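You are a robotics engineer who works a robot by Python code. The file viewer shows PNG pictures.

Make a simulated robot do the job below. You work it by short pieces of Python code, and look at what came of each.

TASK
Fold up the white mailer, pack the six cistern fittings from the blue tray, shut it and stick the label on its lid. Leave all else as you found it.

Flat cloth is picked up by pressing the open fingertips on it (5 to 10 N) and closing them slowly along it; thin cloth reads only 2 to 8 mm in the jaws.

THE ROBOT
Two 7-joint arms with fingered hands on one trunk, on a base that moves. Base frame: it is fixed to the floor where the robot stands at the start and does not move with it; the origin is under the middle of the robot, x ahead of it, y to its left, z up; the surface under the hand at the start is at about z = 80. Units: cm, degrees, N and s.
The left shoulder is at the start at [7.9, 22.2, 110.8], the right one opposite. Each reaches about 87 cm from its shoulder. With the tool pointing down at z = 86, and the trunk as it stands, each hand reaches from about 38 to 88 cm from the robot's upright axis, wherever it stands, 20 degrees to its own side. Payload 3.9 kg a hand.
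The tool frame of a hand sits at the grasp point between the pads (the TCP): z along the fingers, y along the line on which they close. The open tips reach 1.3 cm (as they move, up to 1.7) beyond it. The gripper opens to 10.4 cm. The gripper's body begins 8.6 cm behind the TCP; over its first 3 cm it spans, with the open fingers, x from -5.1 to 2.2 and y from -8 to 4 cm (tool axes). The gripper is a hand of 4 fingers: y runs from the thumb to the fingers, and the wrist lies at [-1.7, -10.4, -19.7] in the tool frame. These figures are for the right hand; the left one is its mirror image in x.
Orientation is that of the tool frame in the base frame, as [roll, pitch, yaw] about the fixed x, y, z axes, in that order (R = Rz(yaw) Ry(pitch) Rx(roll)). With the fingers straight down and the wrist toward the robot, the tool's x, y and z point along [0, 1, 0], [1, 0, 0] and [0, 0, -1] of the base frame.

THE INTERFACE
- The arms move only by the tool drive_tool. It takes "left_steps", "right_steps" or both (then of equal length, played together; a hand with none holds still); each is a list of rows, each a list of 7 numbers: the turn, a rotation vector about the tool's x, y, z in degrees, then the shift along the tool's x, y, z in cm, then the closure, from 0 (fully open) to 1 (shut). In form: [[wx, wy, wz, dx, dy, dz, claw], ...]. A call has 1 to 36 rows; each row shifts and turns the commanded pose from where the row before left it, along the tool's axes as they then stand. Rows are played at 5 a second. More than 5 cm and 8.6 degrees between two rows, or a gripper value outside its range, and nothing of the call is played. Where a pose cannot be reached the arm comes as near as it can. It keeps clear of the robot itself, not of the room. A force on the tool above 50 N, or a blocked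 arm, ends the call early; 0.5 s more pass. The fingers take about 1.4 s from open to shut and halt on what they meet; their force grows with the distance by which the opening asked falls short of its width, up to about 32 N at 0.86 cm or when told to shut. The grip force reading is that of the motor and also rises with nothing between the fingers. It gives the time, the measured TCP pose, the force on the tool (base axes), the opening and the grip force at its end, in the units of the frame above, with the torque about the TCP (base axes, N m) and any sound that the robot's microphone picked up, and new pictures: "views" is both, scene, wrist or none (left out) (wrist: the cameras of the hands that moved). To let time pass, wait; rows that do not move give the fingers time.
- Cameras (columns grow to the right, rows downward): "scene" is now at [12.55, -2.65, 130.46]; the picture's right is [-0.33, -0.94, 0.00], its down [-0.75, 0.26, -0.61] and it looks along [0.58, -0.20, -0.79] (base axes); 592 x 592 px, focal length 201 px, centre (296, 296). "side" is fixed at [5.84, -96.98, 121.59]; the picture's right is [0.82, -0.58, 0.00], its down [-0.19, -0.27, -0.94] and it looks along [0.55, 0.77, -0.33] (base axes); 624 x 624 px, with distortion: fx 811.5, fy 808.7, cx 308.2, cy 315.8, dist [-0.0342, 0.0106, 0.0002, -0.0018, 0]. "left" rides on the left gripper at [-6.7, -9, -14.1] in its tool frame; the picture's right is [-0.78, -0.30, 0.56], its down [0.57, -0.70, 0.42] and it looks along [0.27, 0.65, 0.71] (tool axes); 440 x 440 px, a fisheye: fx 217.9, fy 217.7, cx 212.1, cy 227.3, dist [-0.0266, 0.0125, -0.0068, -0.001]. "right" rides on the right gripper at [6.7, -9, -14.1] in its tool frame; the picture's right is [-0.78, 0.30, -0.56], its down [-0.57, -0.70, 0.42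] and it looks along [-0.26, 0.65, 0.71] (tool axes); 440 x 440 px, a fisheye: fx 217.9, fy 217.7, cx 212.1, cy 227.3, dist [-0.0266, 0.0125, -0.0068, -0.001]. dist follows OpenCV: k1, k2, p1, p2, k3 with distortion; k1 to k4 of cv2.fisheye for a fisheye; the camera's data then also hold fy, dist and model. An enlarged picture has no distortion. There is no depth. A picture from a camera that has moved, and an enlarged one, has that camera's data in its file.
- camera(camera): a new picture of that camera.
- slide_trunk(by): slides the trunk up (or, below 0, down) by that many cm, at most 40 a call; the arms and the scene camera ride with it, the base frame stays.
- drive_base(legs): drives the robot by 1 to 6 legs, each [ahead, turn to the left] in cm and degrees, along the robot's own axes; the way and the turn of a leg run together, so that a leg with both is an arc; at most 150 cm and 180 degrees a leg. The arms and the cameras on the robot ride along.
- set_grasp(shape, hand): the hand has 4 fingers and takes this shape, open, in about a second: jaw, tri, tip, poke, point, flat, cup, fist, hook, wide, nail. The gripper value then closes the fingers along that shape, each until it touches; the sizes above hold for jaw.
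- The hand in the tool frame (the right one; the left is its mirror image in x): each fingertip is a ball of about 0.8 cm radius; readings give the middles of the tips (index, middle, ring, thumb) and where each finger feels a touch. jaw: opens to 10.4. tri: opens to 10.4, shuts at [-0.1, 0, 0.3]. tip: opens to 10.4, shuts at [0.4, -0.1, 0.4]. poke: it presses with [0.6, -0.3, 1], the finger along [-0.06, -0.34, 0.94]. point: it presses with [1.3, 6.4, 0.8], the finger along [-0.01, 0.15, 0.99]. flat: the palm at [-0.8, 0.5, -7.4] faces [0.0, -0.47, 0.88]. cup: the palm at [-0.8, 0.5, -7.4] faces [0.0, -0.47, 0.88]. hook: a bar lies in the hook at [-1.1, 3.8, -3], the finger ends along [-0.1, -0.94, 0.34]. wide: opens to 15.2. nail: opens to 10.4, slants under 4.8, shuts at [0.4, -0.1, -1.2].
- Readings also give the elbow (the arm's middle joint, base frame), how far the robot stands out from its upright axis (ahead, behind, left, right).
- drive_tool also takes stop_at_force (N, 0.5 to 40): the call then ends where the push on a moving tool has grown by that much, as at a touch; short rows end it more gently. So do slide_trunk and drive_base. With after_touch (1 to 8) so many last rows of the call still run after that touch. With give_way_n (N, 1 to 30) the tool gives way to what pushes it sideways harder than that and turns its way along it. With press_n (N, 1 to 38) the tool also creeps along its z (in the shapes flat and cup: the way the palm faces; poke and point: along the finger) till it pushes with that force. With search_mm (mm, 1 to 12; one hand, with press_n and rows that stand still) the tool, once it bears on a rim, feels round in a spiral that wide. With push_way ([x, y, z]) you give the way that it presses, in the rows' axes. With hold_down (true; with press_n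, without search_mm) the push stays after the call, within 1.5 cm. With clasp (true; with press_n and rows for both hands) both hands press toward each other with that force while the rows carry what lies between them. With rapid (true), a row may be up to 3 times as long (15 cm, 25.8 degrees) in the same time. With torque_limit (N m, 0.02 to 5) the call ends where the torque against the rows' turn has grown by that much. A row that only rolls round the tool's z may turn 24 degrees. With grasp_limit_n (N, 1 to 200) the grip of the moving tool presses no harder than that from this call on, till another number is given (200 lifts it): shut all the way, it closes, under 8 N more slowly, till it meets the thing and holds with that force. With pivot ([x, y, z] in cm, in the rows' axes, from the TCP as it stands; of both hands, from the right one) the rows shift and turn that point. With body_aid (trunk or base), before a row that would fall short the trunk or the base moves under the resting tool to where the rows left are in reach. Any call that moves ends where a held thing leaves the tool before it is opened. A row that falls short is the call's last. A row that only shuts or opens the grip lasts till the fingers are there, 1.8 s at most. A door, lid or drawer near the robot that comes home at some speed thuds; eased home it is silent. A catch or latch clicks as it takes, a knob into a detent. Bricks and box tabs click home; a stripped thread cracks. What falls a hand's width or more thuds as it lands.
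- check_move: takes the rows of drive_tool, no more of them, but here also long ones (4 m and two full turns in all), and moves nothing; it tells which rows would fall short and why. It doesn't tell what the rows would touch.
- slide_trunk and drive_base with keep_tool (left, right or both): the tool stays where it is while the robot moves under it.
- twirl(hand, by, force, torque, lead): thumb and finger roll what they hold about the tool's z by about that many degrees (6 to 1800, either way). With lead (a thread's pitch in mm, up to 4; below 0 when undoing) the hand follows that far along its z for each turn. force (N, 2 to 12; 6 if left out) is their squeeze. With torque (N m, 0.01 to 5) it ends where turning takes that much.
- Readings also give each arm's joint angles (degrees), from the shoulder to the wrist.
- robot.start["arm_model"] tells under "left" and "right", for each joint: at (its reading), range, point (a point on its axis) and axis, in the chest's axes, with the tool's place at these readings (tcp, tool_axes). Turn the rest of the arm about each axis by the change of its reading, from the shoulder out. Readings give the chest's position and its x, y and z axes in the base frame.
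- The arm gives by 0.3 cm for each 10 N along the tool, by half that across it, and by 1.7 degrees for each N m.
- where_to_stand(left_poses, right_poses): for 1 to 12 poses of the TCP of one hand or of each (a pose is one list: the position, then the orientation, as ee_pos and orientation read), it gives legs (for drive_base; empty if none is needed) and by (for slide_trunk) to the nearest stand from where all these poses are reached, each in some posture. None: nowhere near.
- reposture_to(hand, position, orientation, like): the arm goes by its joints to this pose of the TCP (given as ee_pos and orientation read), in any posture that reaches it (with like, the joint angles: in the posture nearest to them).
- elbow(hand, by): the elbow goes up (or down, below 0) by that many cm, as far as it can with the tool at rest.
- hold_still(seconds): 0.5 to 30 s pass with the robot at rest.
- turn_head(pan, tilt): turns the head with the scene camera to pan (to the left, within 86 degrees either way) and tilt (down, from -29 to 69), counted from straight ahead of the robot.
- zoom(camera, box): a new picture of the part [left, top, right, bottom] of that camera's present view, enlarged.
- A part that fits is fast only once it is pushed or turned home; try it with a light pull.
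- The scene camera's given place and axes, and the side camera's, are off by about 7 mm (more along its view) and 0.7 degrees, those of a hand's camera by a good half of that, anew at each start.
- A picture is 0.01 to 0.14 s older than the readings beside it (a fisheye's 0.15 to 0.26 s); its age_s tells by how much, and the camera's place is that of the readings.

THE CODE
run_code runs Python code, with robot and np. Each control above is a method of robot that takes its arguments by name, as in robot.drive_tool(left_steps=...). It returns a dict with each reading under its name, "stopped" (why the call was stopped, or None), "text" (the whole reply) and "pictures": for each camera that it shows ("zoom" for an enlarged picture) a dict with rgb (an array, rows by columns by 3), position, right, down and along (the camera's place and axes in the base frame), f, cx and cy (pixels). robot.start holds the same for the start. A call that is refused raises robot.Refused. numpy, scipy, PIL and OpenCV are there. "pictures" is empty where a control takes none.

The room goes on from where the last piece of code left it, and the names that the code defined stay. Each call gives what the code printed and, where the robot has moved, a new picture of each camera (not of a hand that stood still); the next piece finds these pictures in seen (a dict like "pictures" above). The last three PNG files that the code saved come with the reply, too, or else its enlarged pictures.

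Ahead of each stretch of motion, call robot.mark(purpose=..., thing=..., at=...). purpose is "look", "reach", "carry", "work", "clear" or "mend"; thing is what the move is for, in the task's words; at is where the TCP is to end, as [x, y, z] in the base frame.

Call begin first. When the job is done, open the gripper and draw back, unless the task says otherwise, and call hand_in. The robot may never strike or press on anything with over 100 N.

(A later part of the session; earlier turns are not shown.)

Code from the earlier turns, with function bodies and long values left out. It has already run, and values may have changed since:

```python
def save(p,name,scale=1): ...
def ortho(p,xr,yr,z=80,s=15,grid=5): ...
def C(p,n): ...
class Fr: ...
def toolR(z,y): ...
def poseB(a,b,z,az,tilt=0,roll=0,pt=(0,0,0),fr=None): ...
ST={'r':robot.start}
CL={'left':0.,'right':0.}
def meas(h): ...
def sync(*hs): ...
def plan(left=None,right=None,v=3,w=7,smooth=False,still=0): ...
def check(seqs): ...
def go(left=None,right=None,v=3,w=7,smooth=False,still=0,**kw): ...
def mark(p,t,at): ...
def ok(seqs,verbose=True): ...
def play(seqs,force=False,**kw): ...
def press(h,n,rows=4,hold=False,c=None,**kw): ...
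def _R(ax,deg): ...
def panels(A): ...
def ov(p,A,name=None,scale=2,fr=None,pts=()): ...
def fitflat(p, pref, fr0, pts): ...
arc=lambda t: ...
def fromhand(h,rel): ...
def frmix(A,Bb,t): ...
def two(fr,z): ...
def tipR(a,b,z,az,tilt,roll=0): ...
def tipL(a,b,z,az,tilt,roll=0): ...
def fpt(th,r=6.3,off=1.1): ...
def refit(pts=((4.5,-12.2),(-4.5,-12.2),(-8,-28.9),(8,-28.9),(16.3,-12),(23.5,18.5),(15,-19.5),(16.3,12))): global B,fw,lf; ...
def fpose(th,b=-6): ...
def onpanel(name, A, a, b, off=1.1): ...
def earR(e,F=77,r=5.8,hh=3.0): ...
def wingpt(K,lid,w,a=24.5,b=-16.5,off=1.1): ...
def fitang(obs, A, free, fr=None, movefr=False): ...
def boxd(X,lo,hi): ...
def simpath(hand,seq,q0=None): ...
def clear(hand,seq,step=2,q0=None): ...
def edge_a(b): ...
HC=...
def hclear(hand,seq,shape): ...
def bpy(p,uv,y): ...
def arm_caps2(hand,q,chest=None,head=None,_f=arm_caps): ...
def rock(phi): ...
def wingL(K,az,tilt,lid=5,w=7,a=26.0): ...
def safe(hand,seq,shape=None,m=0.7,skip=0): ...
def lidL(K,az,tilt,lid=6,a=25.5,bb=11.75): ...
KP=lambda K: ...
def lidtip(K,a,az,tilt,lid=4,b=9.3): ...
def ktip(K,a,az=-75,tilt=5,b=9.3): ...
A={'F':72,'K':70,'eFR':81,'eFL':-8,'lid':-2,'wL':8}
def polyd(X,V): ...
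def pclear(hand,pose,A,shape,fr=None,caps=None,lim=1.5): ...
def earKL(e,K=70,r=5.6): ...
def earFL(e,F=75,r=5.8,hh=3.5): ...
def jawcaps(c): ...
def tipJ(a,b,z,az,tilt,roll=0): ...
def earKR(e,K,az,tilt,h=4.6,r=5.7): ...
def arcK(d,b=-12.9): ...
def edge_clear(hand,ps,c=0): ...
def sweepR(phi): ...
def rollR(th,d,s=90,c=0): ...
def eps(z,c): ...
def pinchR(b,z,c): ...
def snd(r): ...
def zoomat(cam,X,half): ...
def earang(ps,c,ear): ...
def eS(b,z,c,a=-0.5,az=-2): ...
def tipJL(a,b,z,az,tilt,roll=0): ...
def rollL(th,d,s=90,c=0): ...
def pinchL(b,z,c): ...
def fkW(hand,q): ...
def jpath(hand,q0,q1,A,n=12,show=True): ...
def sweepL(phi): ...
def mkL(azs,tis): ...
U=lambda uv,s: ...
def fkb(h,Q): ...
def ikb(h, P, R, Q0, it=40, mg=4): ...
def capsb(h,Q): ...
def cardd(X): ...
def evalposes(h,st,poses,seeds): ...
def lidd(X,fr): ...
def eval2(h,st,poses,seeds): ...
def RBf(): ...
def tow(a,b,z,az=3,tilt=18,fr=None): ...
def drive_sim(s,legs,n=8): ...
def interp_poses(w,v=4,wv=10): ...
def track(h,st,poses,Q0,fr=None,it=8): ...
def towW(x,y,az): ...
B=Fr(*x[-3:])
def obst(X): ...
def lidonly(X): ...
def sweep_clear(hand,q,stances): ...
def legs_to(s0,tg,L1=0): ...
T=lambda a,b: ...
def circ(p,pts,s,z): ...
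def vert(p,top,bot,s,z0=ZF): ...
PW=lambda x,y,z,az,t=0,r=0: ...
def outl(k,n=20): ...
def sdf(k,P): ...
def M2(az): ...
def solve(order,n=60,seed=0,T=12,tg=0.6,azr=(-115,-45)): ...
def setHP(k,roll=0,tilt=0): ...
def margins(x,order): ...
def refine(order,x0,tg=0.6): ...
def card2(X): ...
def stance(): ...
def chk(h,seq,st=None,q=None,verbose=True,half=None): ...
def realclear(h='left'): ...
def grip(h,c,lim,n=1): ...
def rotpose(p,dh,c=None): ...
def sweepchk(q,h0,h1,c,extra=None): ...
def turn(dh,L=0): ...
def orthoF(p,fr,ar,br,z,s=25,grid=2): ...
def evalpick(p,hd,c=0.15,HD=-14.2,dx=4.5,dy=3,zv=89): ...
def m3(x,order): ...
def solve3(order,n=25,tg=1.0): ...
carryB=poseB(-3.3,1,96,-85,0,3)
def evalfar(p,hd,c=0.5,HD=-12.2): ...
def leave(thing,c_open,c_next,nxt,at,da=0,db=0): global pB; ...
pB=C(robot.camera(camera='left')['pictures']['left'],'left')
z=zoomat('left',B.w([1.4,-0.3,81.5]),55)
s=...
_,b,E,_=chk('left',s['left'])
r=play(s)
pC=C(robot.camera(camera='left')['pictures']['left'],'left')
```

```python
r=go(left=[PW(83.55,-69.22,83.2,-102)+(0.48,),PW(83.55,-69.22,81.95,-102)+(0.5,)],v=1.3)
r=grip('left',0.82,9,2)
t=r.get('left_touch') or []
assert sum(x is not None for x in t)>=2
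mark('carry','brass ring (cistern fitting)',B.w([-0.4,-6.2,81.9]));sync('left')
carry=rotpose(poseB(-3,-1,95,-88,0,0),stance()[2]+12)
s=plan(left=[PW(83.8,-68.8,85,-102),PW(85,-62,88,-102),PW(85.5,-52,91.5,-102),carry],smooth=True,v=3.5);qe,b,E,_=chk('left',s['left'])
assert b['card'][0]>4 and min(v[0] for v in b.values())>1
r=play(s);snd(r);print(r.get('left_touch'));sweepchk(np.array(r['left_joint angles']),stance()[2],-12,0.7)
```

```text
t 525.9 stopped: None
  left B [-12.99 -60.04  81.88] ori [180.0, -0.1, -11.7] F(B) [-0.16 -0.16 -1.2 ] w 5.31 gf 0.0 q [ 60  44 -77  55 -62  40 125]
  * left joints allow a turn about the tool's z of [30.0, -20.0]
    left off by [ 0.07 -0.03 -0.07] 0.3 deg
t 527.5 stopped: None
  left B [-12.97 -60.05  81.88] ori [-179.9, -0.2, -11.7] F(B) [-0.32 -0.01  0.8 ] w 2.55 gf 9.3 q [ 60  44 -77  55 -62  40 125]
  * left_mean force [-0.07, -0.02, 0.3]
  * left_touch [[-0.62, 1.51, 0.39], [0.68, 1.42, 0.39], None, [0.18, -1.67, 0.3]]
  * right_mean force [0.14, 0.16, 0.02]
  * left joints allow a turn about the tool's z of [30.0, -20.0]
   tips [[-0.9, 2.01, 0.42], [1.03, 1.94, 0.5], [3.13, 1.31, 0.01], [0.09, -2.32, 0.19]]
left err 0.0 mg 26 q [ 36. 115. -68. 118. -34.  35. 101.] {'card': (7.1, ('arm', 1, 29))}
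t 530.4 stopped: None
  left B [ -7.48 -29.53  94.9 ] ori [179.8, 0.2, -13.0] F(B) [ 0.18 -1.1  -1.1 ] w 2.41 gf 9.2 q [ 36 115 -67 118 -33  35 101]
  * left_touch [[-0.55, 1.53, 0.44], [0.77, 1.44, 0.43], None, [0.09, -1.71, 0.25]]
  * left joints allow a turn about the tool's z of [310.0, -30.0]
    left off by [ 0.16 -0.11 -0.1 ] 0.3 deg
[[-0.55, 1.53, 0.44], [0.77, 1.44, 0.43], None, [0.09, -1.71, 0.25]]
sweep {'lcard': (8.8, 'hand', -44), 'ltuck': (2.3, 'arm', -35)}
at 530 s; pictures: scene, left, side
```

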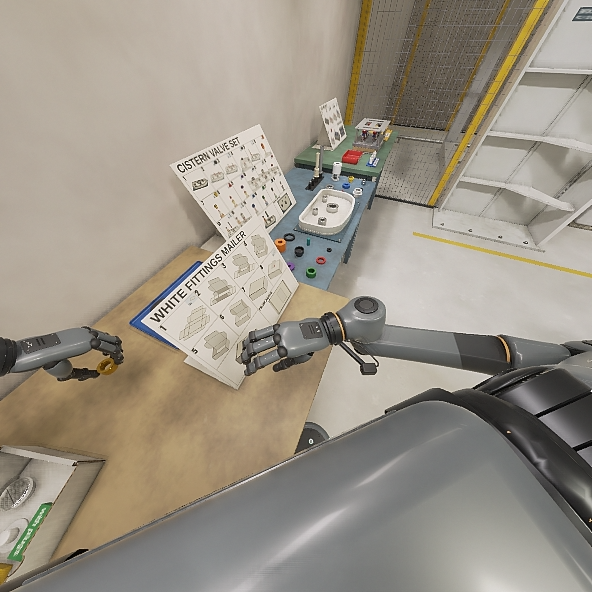

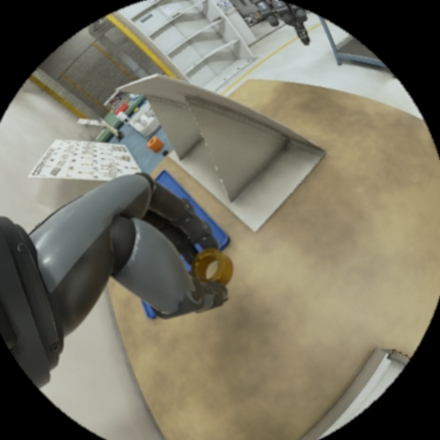

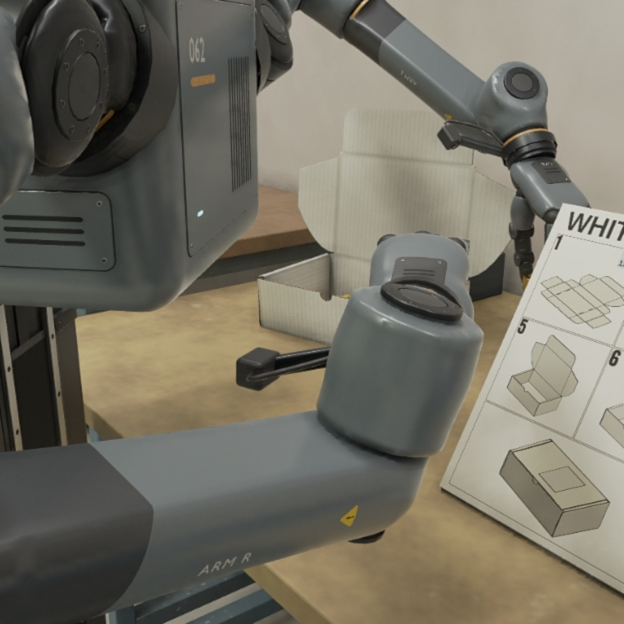

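```python
r=turn(-12-stance()[2])
a,b_,az=-0.35,-6.15,-96
s=plan(left=[poseB(-0.8,-5.2,90,az),poseB(a,b_,86,az),poseB(a,b_,83.6,az)],smooth=True,v=2.5);_,b,E,_=chk('left',[(p[0],p[1],0.63) for p in s['left']])
assert min(v[0] for v in b.values())>0.1
r=play(s);snd(r);print(r.get('left_touch'))
r=go(left=[poseB(a,b_,81.55,az)],v=0.4,stop_at_force=3);snd(r);print(r['left_force'],r.get('left_touch'))
```

```text
t 532.7 stopped: None
  left B [-3.06 -1.16 95.02] ori [179.9, 0.2, 18.7] F(B) [-0.75 -0.39 -0.6 ] w 2.41 gf 9.1 q [ 36 115 -67 118 -33  36 100]
  * left_touch [[-0.6, 1.57, 0.41], [0.69, 1.49, 0.34], None, [0.15, -1.72, 0.26]]
base [28.03, -31.55, -12.9] chest [28.11, -31.28, 120.18]
left err 0.0 mg 30 q [ 35.  89. -69.  99. -48.  36. 100.] {'lid': (1.0, ('arm', 5, 20)), 'tuck': (1.3, ('arm', 3, 20)), 'wL': (1.7, ('arm', 5, 20)), 'sR': (0.6, ('hand', 5, 13)), 'inR': (-0.1, ('hand', 5, 13))}
Traceback (most recent call last):
  File "code167", line 4, in <module>
    assert min(v[0] for v in b.values())>0.1
           ^^^^^^^^^^^^^^^^^^^^^^^^^^^^^^^^^
AssertionError
at 533 s; pictures: scene, right, left, side
```

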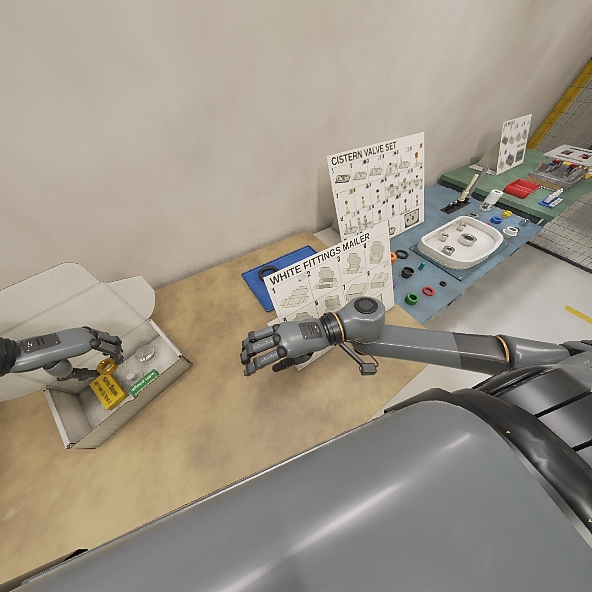

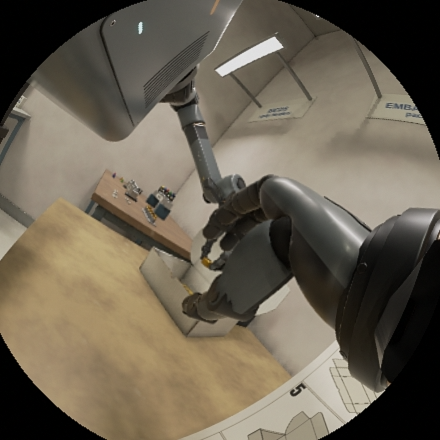

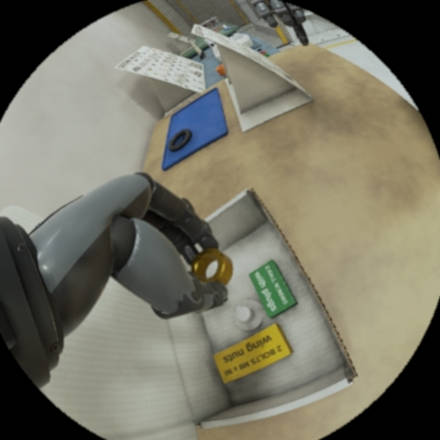

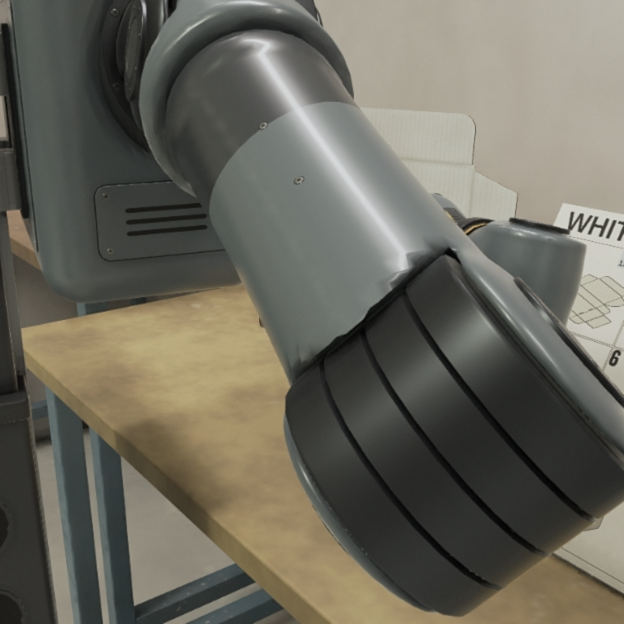

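```python
a,b_,az,tl=-0.25,-6.1,-94,6
s=plan(left=[poseB(-0.9,-4.8,90,az,tl),poseB(a,b_+.2,86,az,tl),poseB(a,b_,83.6,az,tl)],smooth=True,v=2.5);_,b,E,_=chk('left',[(p[0],p[1],0.65) for p in s['left']+[poseB(a,b_,82,az,tl)]])
assert min(v[0] for v in b.values())>0.1
r=play(s);snd(r);print(r.get('left_touch'))
r=go(left=[poseB(a,b_,81.7,az,tl)],v=0.4,stop_at_force=3);snd(r);print(r['left_force'],r.get('left_touch'))
```

```text
left err 0.0 mg 29 q [ 31.  88. -71.  99. -32.  31.  85.] {'lid': (2.6, ('arm', 4, 20)), 'wL': (2.6, ('arm', 4, 20)), 'sR': (1.1, ('hand', 5, 12)), 'inR': (0.5, ('hand', 6, 12))}
t 535.0 stopped: None
  left B [-0.25 -6.19 83.73] ori [174.1, 0.1, 13.2] F(B) [-1.34  0.42 -0.9 ] w 2.41 gf 8.6 q [ 32  90 -70 100 -34  32  88]
  * left_touch [[-0.56, 1.54, 0.4], [0.7, 1.56, 0.35], None, [0.07, -1.66, 0.29]]
  * left joints allow a turn about the tool's z of [360.0, -30.0]
    left off by [-0.   -0.09  0.13] 0.2 deg
[[-0.56, 1.54, 0.4], [0.7, 1.56, 0.35], None, [0.07, -1.66, 0.29]]
t 536.5 stopped: stopped in row 5 (left hand): the force on the tool changed by as much as was asked; the commanded pose now lies on the row's line, as far along as the tool got
  left B [-0.13 -6.35 82.67] ori [174.1, 0.0, 13.2] F(B) [-0.14 -0.79 -0.4 ] w 2.39 gf 9.0 q [ 31  88 -70  99 -35  32  87]
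  * left_touch [[-0.65, 1.5, 0.39], [0.66, 1.49, 0.44], [3.24, 0.74, 0.39], [0.02, -1.73, 0.32]]
  * left joints allow a turn about the tool's z of [360.0, -30.0]
  * stopped in row 5 (left hand) the force on the tool changed by as much as was asked; the commanded pose now lies on the row's line, as far along as the tool got
    left off by [ 0.12 -0.25  0.97] 0.2 deg
[0.1, -0.8, -0.4] [[-0.65, 1.5, 0.39], [0.66, 1.49, 0.44], [3.24, 0.74, 0.39], [0.02, -1.73, 0.32]]
at 537 s; pictures: scene, left, side
```

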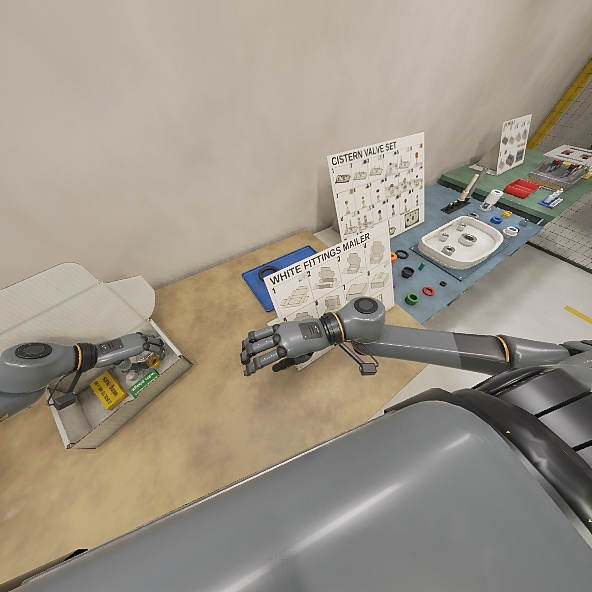

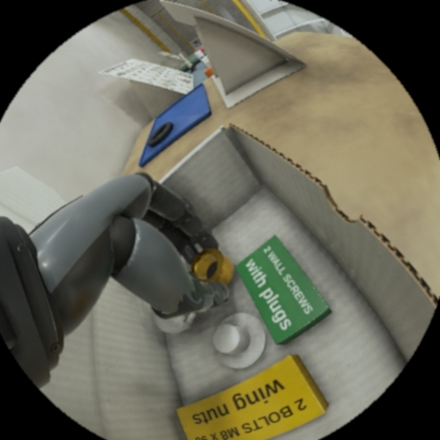

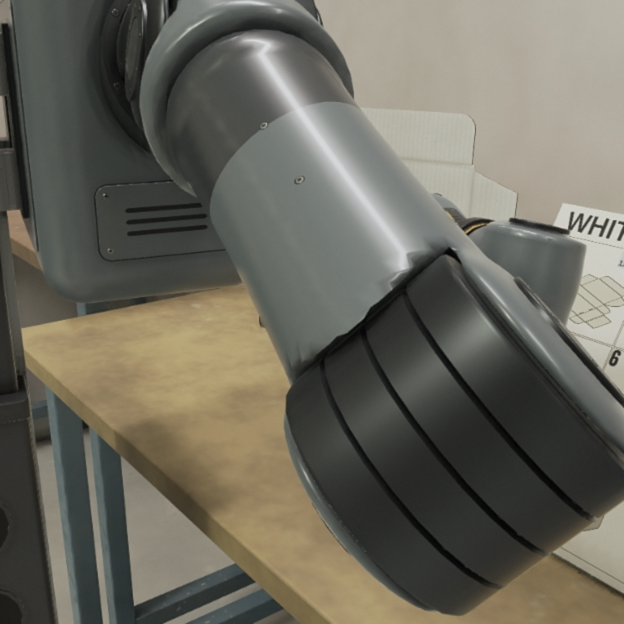

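```python
a,b_,az,tl=-0.45,-6.35,-103,9
s=plan(left=[poseB(a,b_,82.6,az,tl)+(0.78,),poseB(a,b_,81.8,az,tl)+(0.78,)],v=0.35,w=4);_,b,E,_=chk('left',[(p[0],p[1],0.68) for p in s['left']])
assert min(v[0] for v in b.values())>-0.15
r=play(s,stop_at_force=3);snd(r);print(r['left_force'],r.get('left_touch'))
```

```text
left err 0.0 mg 46 q [ 29.  85. -68.  94. -31.  40.  77.] {'lid': (0.8, ('arm', 4, 23)), 'tuck': (2.2, ('arm', 2, 23)), 'sL': (2.5, ('arm', 4, 20)), 'inL': (2.3, ('arm', 4, 20)), 'wL': (1.0, ('arm', 4, 20)), 'sR': (0.7, ('hand', 4, 12)), 'inR': (0.0, ('hand', 2, 12))}
t 538.3 stopped: stopped in row 5 (left hand): the force on the tool changed by as much as was asked; the commanded pose now lies on the row's line, as far along as the tool got
  left B [-0.55 -6.2  81.85] ori [171.0, -0.1, 4.5] F(B) [-0.04  0.54 -0.5 ] w 2.51 gf 7.4 q [ 30  85 -68  94 -32  41  77]
  * left_touch [[-0.68, 1.52, 0.39], [0.72, 1.51, 0.38], None, [0.13, -1.79, 0.36]]
  * left joints allow a turn about the tool's z of [360.0, -180.0]
  * stopped in row 5 (left hand) the force on the tool changed by as much as was asked; the commanded pose now lies on the row's line, as far along as the tool got
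    left off by [-0.1   0.15  0.05] 0.2 deg
[-0.2, 0.5, -0.5] [[-0.68, 1.52, 0.39], [0.72, 1.51, 0.38], None, [0.13, -1.79, 0.36]]
at 538 s; pictures: scene, left, side
```

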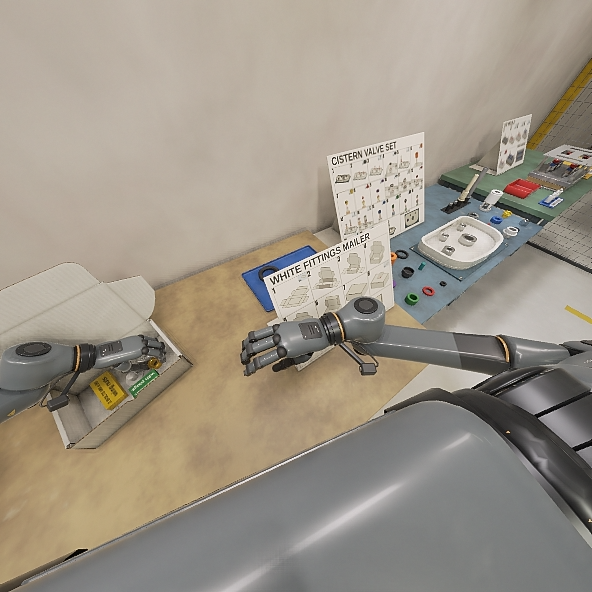

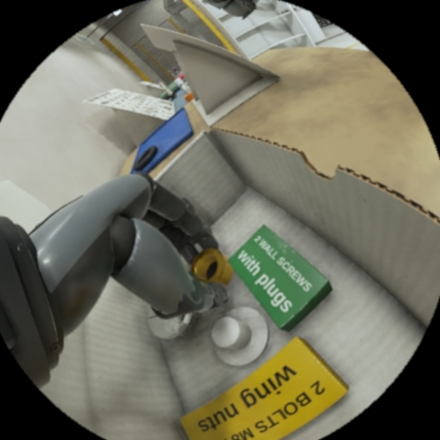

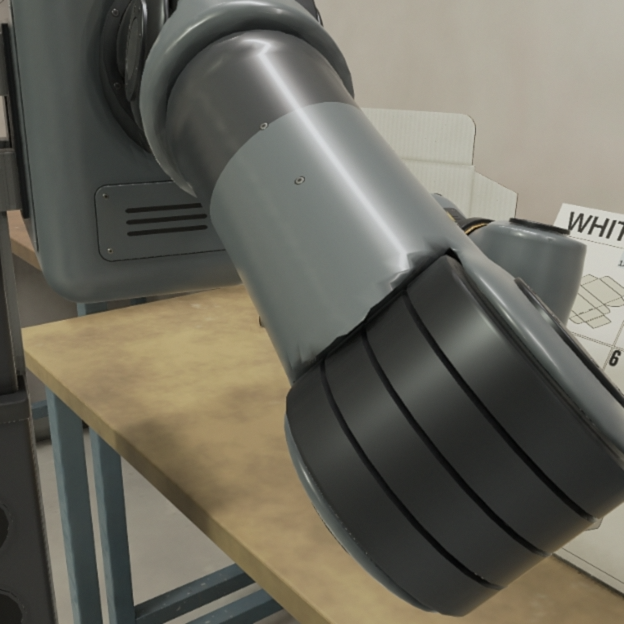

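```python
def leave(thing,c_open,c_next,nxt,at,da=0,db=0,m=0.1):
    P0,R0=meas('left');mark('clear',thing,P0+[0,0,8]);grip('left',c_open,10,1);sync('left')
    s=plan(left=[(P0+B.R@[da*.2,db*.3,2.5],R0,c_open),(P0+B.R@[da,db,7.5],R0,c_open),carryB+(c_next,)],smooth=True,v=3.2);_,b,E,_=chk('left',s['left'])
    assert min(v[0] for v in b.values())>m
    r=play(s);snd(r);mark('reach',nxt,at)
    global pB
    pB=C(robot.camera(camera='left')['pictures']['left'],'left');orthoF(pB,B,(-10,10),(-14,14),82.2,s=28,grid=2).save('ob.png');return r
r=leave('brass ring (cistern fitting)',0.67,0.62,'rubber ring (cistern fitting)',(93.8,-62.6,81.9),da=-1.5,db=1.8,m=-0.2)
q=np.array(r['left_joint angles'])
for hd in (-34,-38,-42):
    st=stance();st=(st[0],st[1],hd,st[3]);c0=rotpose(carryB,hd-stance()[2])
    for az in (-85,-95):
        print(hd,az,end=' ');chk('left',[x+(0.6,) for x in interp_poses([c0,PW(86,-45,92,az),PW(93.5,-62,86,az),PW(93.8,-62.6,81.9,az)])],st,q)
```

```text
t 540.2 stopped: None
  left B [-0.59 -6.17 81.89] ori [171.0, -0.1, 4.5] F(B) [ 0.42 -0.66  2.4 ] w 3.43 gf 0.1 q [ 30  85 -68  94 -32  41  77]
  * left_mean force [0.12, -0.42, 0.9]
  * left_touch [None, None, None, [-0.29, -3.21, 1.15]]
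  * right_mean force [-0.02, 0.25, -0.17]
  * left joints allow a turn about the tool's z of [360.0, -180.0]
   tips [[-0.83, 2.47, 0.49], [1.07, 2.33, 0.37], [3.15, 1.64, -0.01], [0.13, -2.92, 0.1]]
left err 0.0 mg 19 q [ 27. 125. -64. 125. -21.  29.  89.] {'lid': (1.5, ('arm', 0, 20)), 'tuck': (1.8, ('arm', 0, 23)), 'wL': (1.5, ('arm', 0, 20)), 'sR': (1.4, ('hand', 0, 12)), 'inR': (0.8, ('hand', 0, 12))}
t 541.9 stopped: None
  left B [-3.14  0.94 96.02] ori [179.7, -3.0, 22.7] F(B) [ 0.51 -0.37  0.6 ] w 3.91 gf 0.0 q [ 28 124 -64 124 -21  29  90]
  * left joints allow a turn about the tool's z of [310.0, -50.0]
    left off by [ 0.16 -0.06  0.02] 0.4 deg
-34 -85 left err 0.0 mg 20 q [ 60.  28. -57.  30. -78.  48. 123.] {'tuck': (1.7, ('arm', 2, 20))}
-34 -95 left err 0.0 mg 14 q [ 63.  21. -57.  16. -70.  55. 105.] {'tuck': (1.2, ('arm', 2, 20))}
-38 -85 left err 0.0 mg 20 q [ 56.  36. -58.  39. -77.  46. 127.] {'tuck': (2.8, ('arm', 2, 20))}
-38 -95 left err 0.0 mg 20 q [ 59.  32. -59.  30. -69.  52. 111.] {'tuck': (2.5, ('arm', 2, 20))}
-42 -85 left err 0.0 mg 20 q [ 52.  44. -58.  46. -77.  44. 130.] {}
-42 -95 left err 0.0 mg 20 q [ 54.  41. -59.  39. -68.  50. 114.] {}
at 542 s; pictures: scene, left, side, ob.png
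```

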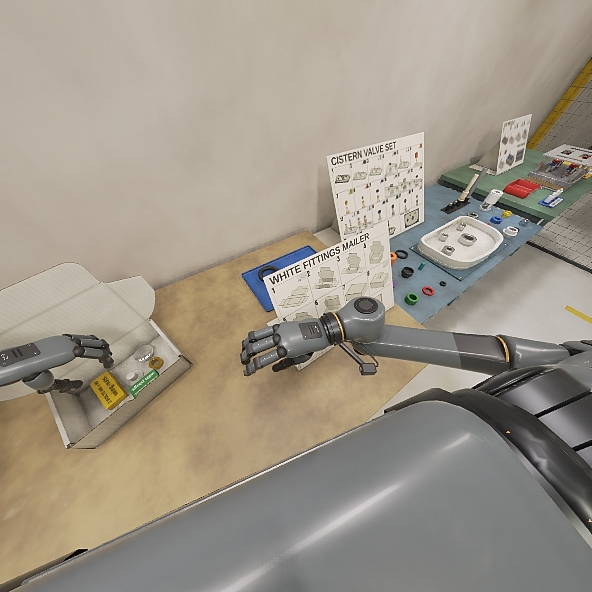

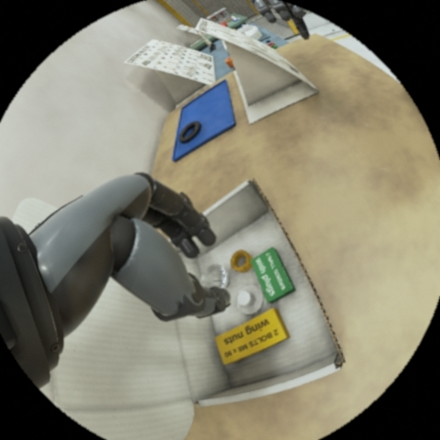

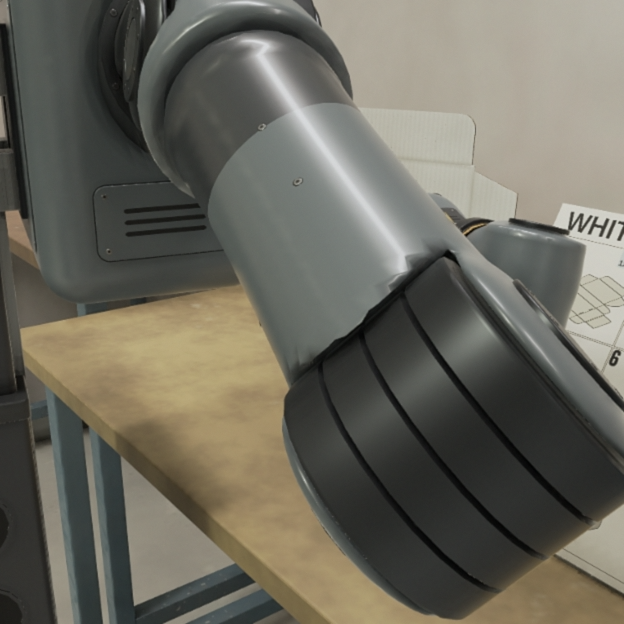

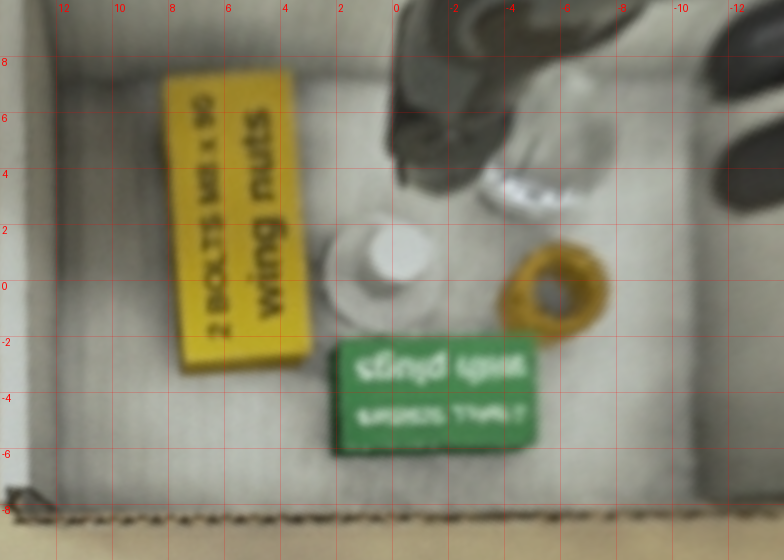

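```python
sweepchk(q,stance()[2],-43,0.62)
r=turn(-43-stance()[2])
s=plan(left=[PW(86.5,-48,91.5,-96)+(0.62,),PW(93.8,-62.2,85.2,-90)+(0.62,)],smooth=True,v=3.5);_,b,E,_=chk('left',s['left'])
assert b['card'][0]>4 and min(v[0] for v in b.values())>1
r=play(s);realclear();print(r['left_elbow'],r['left_fingertips'])
pC=C(robot.camera(camera='left')['pictures']['left'],'left')
ortho(pC,(86,103),(-68,-51),z=82.1,s=45,grid=1).save('o.png')
```

```text
sweep {}
t 543.9 stopped: None
  left B [ -5.98 -25.81  95.96] ori [179.7, -2.9, -7.5] F(B) [ 0.1  -0.03 -0.5 ] w 3.91 gf 0.1 q [ 28 124 -64 124 -21  29  89]
base [28.29, -31.13, -42.8] chest [28.14, -31.33, 120.25]
left err 0.0 mg 26 q [ 54.  49. -60.  50. -72.  48. 127.] {}
t 546.6 stopped: None
  left B [ -1.16 -56.37  85.29] ori [-179.9, 0.1, 0.0] F(B) [-0.61  0.4  -0.1 ] w 3.91 gf 0.1 q [ 55  49 -62  50 -70  48 127]
  * left joints allow a turn about the tool's z of [30.0, -20.0]
    left off by [0.03 0.   0.09] 0.1 deg
real card clearance 14.3 29
[76.79, -23.77, 111.73] [[-0.97, 2.78, 0.42], [1.09, 2.81, 0.43], [3.15, 2.75, 0.03], [0.02, -2.78, 0.29]]
at 547 s; pictures: scene, right, left, side, o.png
```

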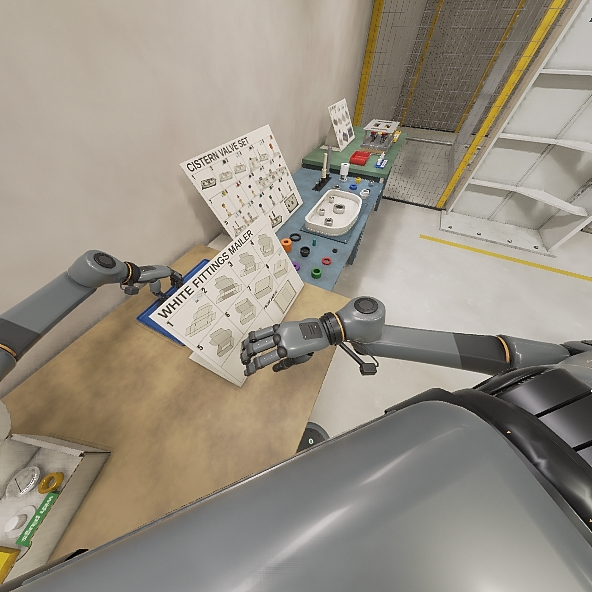

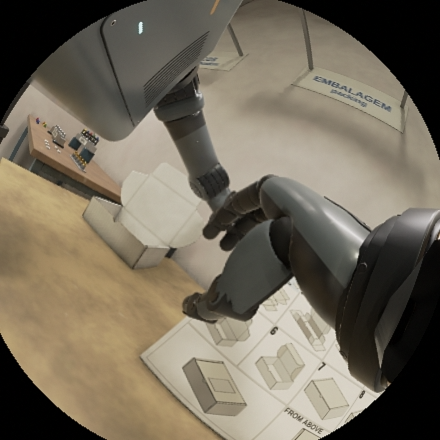

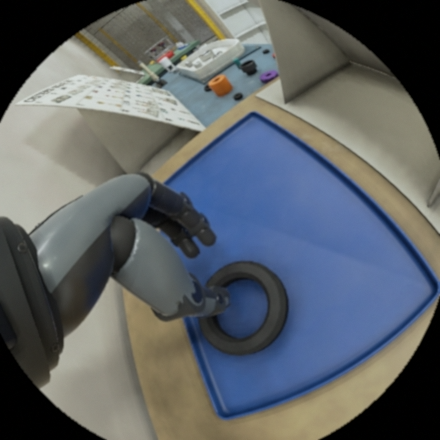

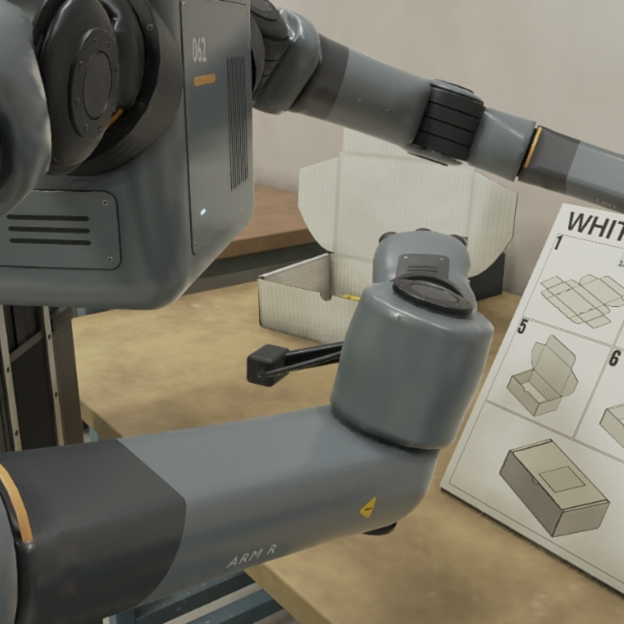

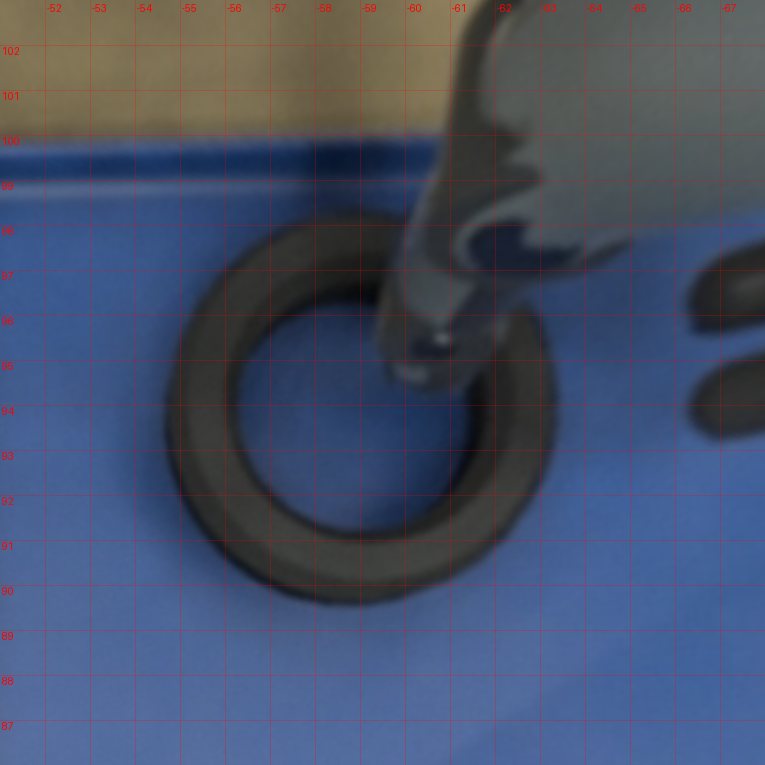

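```python
r=go(left=[PW(93.95,-62.5,83.3,-90)+(0.63,),PW(93.95,-62.5,81.85,-90)+(0.64,)],v=1.3)
r=grip('left',0.95,12,2)
t=r.get('left_touch') or []
assert sum(x is not None for x in t)>=2
mark('carry','rubber ring (cistern fitting)',B.w([-0.4,-1.6,83.6]));sync('left')
carry=rotpose(poseB(-3.5,-1,95,-85,0,0),stance()[2]+12)
s=plan(left=[PW(93.6,-62.2,85,-90),PW(87,-51,91.5,-96),carry],smooth=True,v=3.5);qe,b,E,_=chk('left',s['left'])
assert b['card'][0]>4 and min(v[0] for v in b.values())>1
r=play(s);snd(r);print(r.get('left_touch'));sweepchk(np.array(r['left_joint angles']),stance()[2],-12,0.85)
```

```text
t 548.2 stopped: None
  left B [ -1.13 -56.82  82.01] ori [-179.9, 0.0, 0.1] F(B) [-0.06 -0.19  0.1 ] w 3.78 gf 0.0 q [ 54  44 -61  44 -69  46 122]
  * left joints allow a turn about the tool's z of [20.0, -20.0]
    left off by [ 0.01 -0.12  0.16] 0.1 deg
t 549.6 stopped: None
  left B [ -1.13 -56.82  82.  ] ori [-179.9, 0.0, 0.1] F(B) [-0.56 -0.45 -1.  ] w 1.16 gf 12.8 q [ 54  44 -61  44 -69  46 122]
  * left_mean force [0.14, -0.35, -0.19]
  * left_touch [[-0.79, 0.68, 0.23], [0.87, 0.61, 0.39], None, [0.01, -0.78, 0.16]]
  * right_mean force [-0.01, -0.01, -0.02]
  * left joints allow a turn about the tool's z of [20.0, -20.0]
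   tips [[-0.82, 1.28, 0.37], [1.12, 1.14, 0.38], [3.04, 0.69, 0.05], [0.04, -1.3, 0.19]]
left err 0.0 mg 23 q [ 17. 118. -51. 121. -27.  30.  99.] {'card': (8.6, ('hand', 8, 27))}
t 552.6 stopped: None
  left B [ -7.37 -27.91  94.99] ori [179.9, -0.1, -8.5] F(B) [-1.5  -0.79 -1.1 ] w 1.16 gf 12.1 q [ 18 118 -51 121 -28  30  99]
  * left_touch [[-0.71, 0.65, 0.29], [0.92, 0.73, 0.37], None, [0.01, -0.71, 0.22]]
  * left joints allow a turn about the tool's z of [310.0, -60.0]
    left off by [ 0.17  0.03 -0.01] 0.2 deg
[[-0.71, 0.65, 0.29], [0.92, 0.73, 0.37], None, [0.01, -0.71, 0.22]]
sweep {'ltuck': (3.9, 'arm', -37)}
at 553 s; pictures: scene, left, side
```

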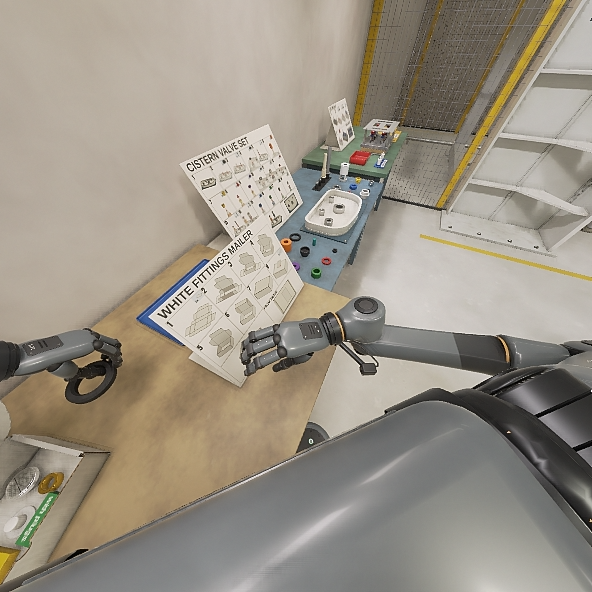

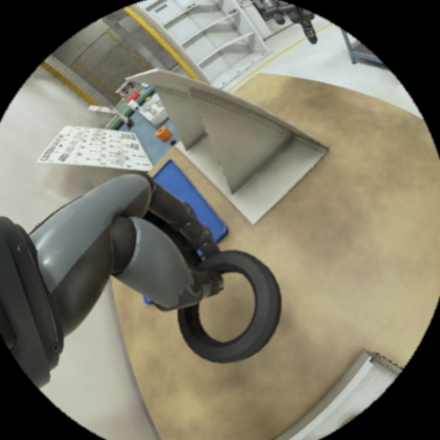

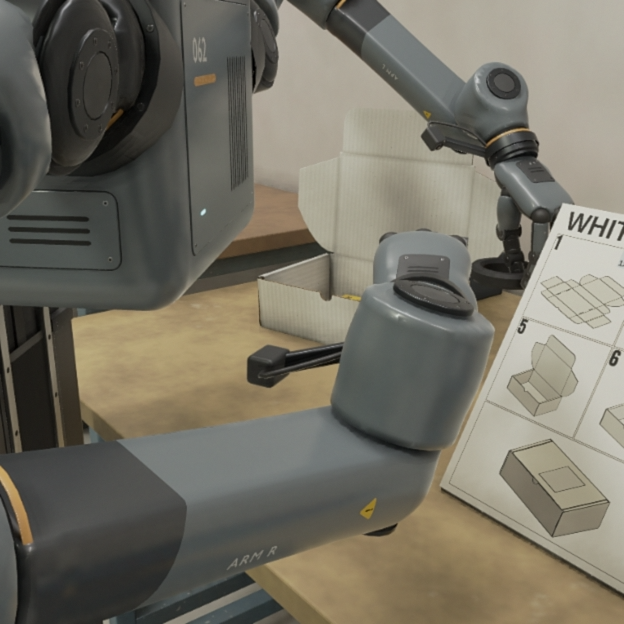

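```python
r=turn(-12-stance()[2])
az=-88;c=np.array([-0.1,1.1]);a,b_=c+3.6*np.array([np.cos(np.radians(az)),np.sin(np.radians(az))])
s=plan(left=[poseB(a-.4,b_+.3,90,az),poseB(a,b_,84.7,az)],smooth=True,v=2.5);_,b,E,_=chk('left',[(p[0],p[1],0.78) for p in s['left']])
assert min(v[0] for v in b.values())>0.4
r=play(s);snd(r);print(r.get('left_touch'))
r=go(left=[poseB(a,b_,83.55,az)],v=0.3,stop_at_force=3);snd(r);print(r['left_force'],r.get('left_touch'))
```

```text
t 554.8 stopped: None
  left B [-3.63 -0.72 94.84] ori [179.8, 0.0, 22.5] F(B) [ 1.1   0.49 -0.6 ] w 1.17 gf 11.7 q [ 18 118 -52 121 -27  30  98]
  * left_touch [[-0.65, 0.73, 0.28], [0.87, 0.71, 0.47], None, [0.0, -0.74, 0.17]]
base [28.05, -31.36, -12.0] chest [28.13, -31.34, 120.25]
left err 0.0 mg 29 q [ 18.  92. -51. 101. -50.  35. 106.] {'lid': (2.3, ('arm', 4, 20)), 'tuck': (2.8, ('arm', 3, 20)), 'wL': (2.1, ('arm', 4, 20))}
t 556.2 stopped: None
  left B [ 0.11 -2.45 84.66] ori [-179.9, -0.1, 19.3] F(B) [ 0.   0.  -0.1] w 1.17 gf 12.1 q [ 18  92 -52 101 -51  35 106]
  * left_touch [[-0.75, 0.71, 0.27], [0.89, 0.65, 0.35], None, [-0.02, -0.8, 0.27]]
  * left joints allow a turn about the tool's z of [310.0, -20.0]
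    left off by [ 0.08  0.04 -0.04] 0.2 deg
[[-0.75, 0.71, 0.27], [0.89, 0.65, 0.35], None, [-0.02, -0.8, 0.27]]
t 557.8 stopped: stopped in row 4 (left hand): the force on the tool changed by as much as was asked; the commanded pose now lies on the row's line, as far along as the tool got
  left B [ 0.2  -2.41 83.78] ori [-179.9, -0.2, 19.3] F(B) [-0.23  0.28  0.3 ] w 1.16 gf 12.1 q [ 18  90 -52 100 -51  35 105]
  * left_touch [[-0.76, 0.67, 0.24], [0.86, 0.73, 0.37], None, [-0.14, -0.77, 0.37]]
  * left joints allow a turn about the tool's z of [310.0, -20.0]
  * stopped in row 4 (left hand) the force on the tool changed by as much as was asked; the commanded pose now lies on the row's line, as far along as the tool got
    left off by [0.17 0.09 0.23] 0.2 deg
[-0.3, 0.2, 0.3] [[-0.76, 0.67, 0.24], [0.86, 0.73, 0.37], None, [-0.14, -0.77, 0.37]]
at 558 s; pictures: scene, right, left, side
```

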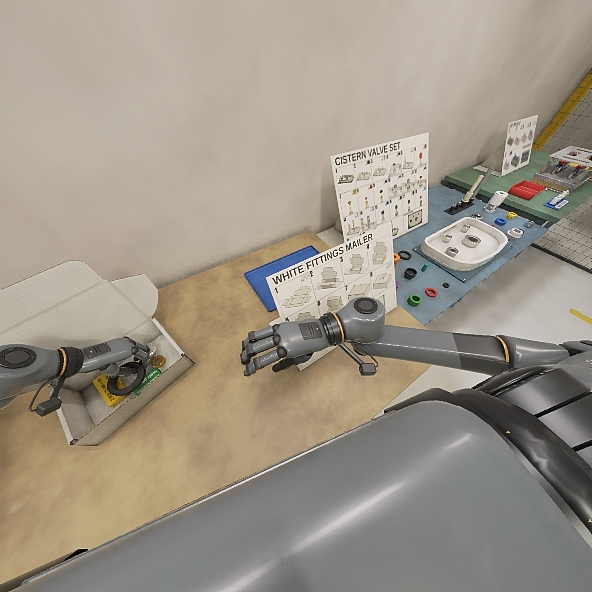

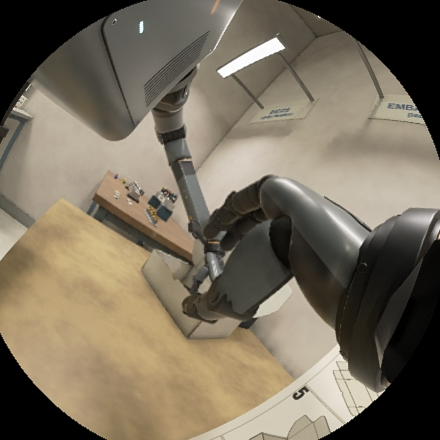

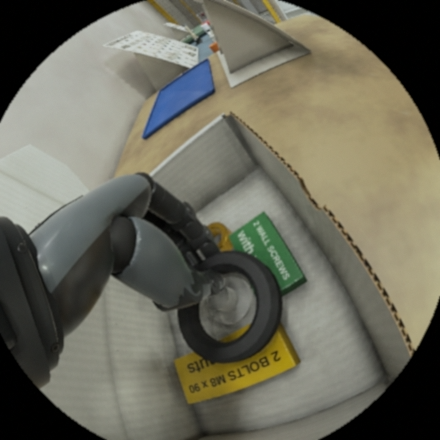

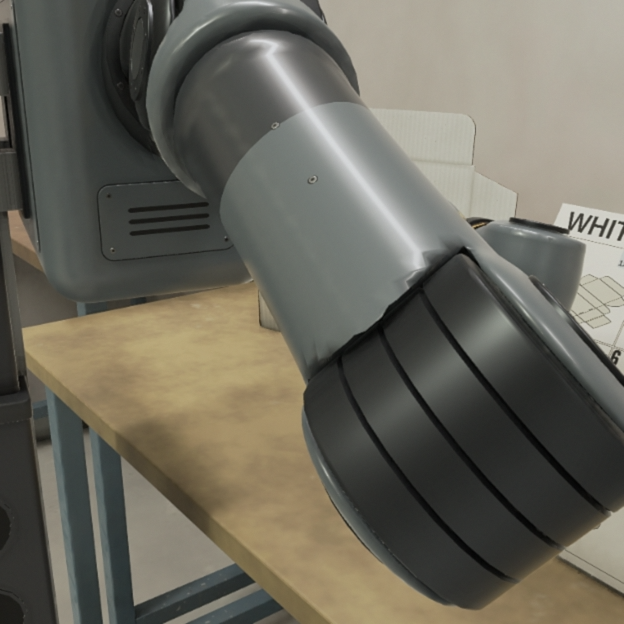

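```python
P0,R0=meas('left');l0=B.l(P0)
CLs=CL['left'];CL['left']=0.78
hook=poseB(-6.9,0,85.9,-84)
s=plan(left=[poseB(l0[0],l0[1],86.2,-88)+(0.78,),poseB(-3,-1,86.4,-86)+(0.45,),hook+(0.25,)],smooth=True,v=2);qe,b,E,_=chk('left',s['left']);ok(s)
CL['left']=CLs
x0=ST['r']['robot x, y, heading']
for leg in ([-21,-8],[-20,-6],[-19,-7]):
    x1=drive_sim(x0,[leg])[-1];F0=Fr(*x0);F1=Fr(*x1);c=F1.w(F0.l(B.w([-0.4,0,80])));Bn=Fr(c[0],c[1],B.yaw+leg[1]);print(leg,np.round(x1,1),'box',c.round(1),round(Bn.yaw,1),'base in box',Bn.l([x1[0],x1[1],0]).round(1))
print(list(HC))
```

```text
left err 0.0 mg 23 q [  2. 109. -48. 121. -32.  19.  93.] {'F': (0.2, ('hand', 5, 0)), 'lid': (2.2, ('arm', 0, 20)), 'tuck': (2.9, ('arm', 0, 20)), 'wL': (2.0, ('arm', 0, 20))}
check: every row is in reach
left 
[-21, -8] [  7.9 -25.6 -20. ] box [60.3 -9.5 80. ] 9.4 base in box [-54.3  -7.3   0. ]
[-20, -6] [  8.7 -26.2 -18. ] box [60.6 -8.3 80. ] 11.4 base in box [-54.3  -7.3   0. ]
[-19, -7] [  9.8 -26.3 -19. ] box [61.9 -9.3 80. ] 10.4 base in box [-54.3  -7.3   0. ]
['point', 'jaw']
at 558 s; pictures: scene, side
```

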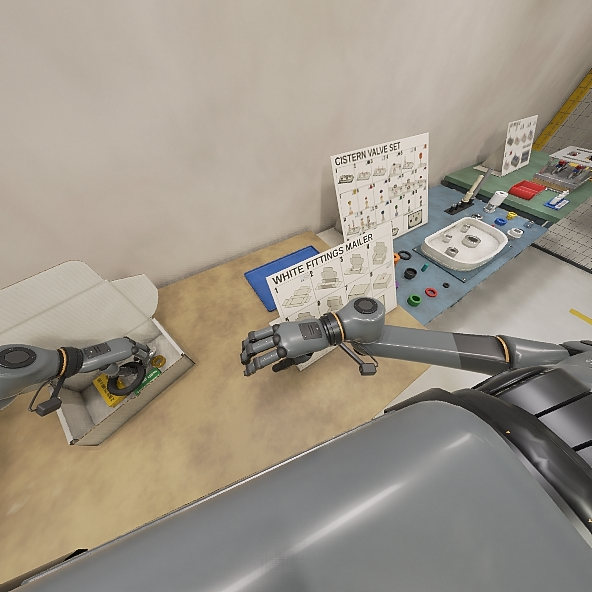

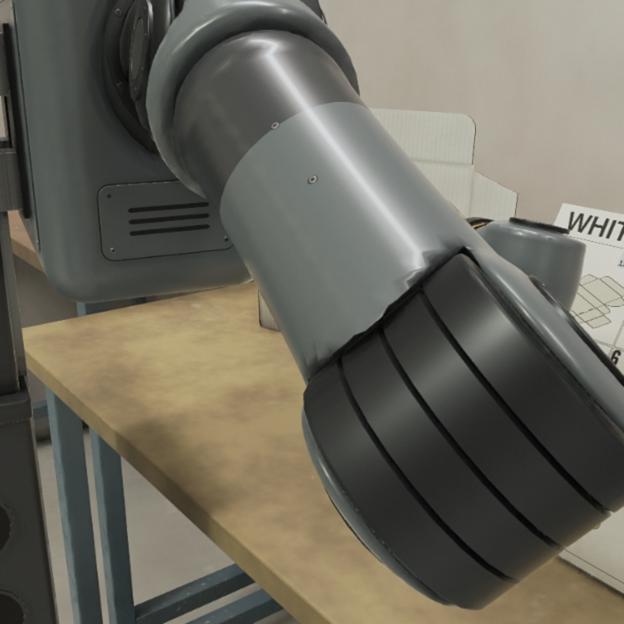

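```python
mark('clear','rubber ring (cistern fitting)',B.w([l0[0],l0[1],86.2]))
grip('left',0.78,10,1);sync('left')
mark('reach','white mailer (front wall, to draw it nearer)',hook[0])
s=plan(left=[poseB(l0[0],l0[1],86.2,-88)+(0.78,),poseB(-3,-1,86.4,-86)+(0.45,),hook+(0.25,)],smooth=True,v=2)
r=play(s);snd(r);print(r.get('left_touch'))
z=zoomat('scene',B.w([0,0,84]),80);ov(z,A,'z.png',1.5);
```

```text
t 559.7 stopped: None
  left B [ 0.21 -2.41 83.77] ori [-179.9, -0.2, 19.3] F(B) [-0.61  0.4   2.8 ] w 2.29 gf 0.0 q [ 18  90 -52 100 -51  35 105]
  * left_mean force [0.05, -0.3, 0.77]
  * left_touch [None, None, None, [-0.14, -2.34, 1.28]]
  * right_mean force [0.04, -0.03, -0.05]
  * left joints allow a turn about the tool's z of [310.0, -20.0]
   tips [[-0.82, 1.66, 0.35], [1.11, 1.69, 0.39], [3.05, 1.19, -0.05], [-0.05, -2.1, 0.22]]
t 561.4 stopped: None
  left B [-7.1   0.1  85.86] ori [-179.6, 0.1, 23.7] F(B) [-1.03 -0.62  0.4 ] w 7.49 gf 0.0 q [  3 108 -48 120 -34  19  96]
  * left joints allow a turn about the tool's z of [320.0, -60.0]
    left off by [-0.2   0.1  -0.04] 0.5 deg
None
at 561 s; pictures: scene, left, side, z.png
```

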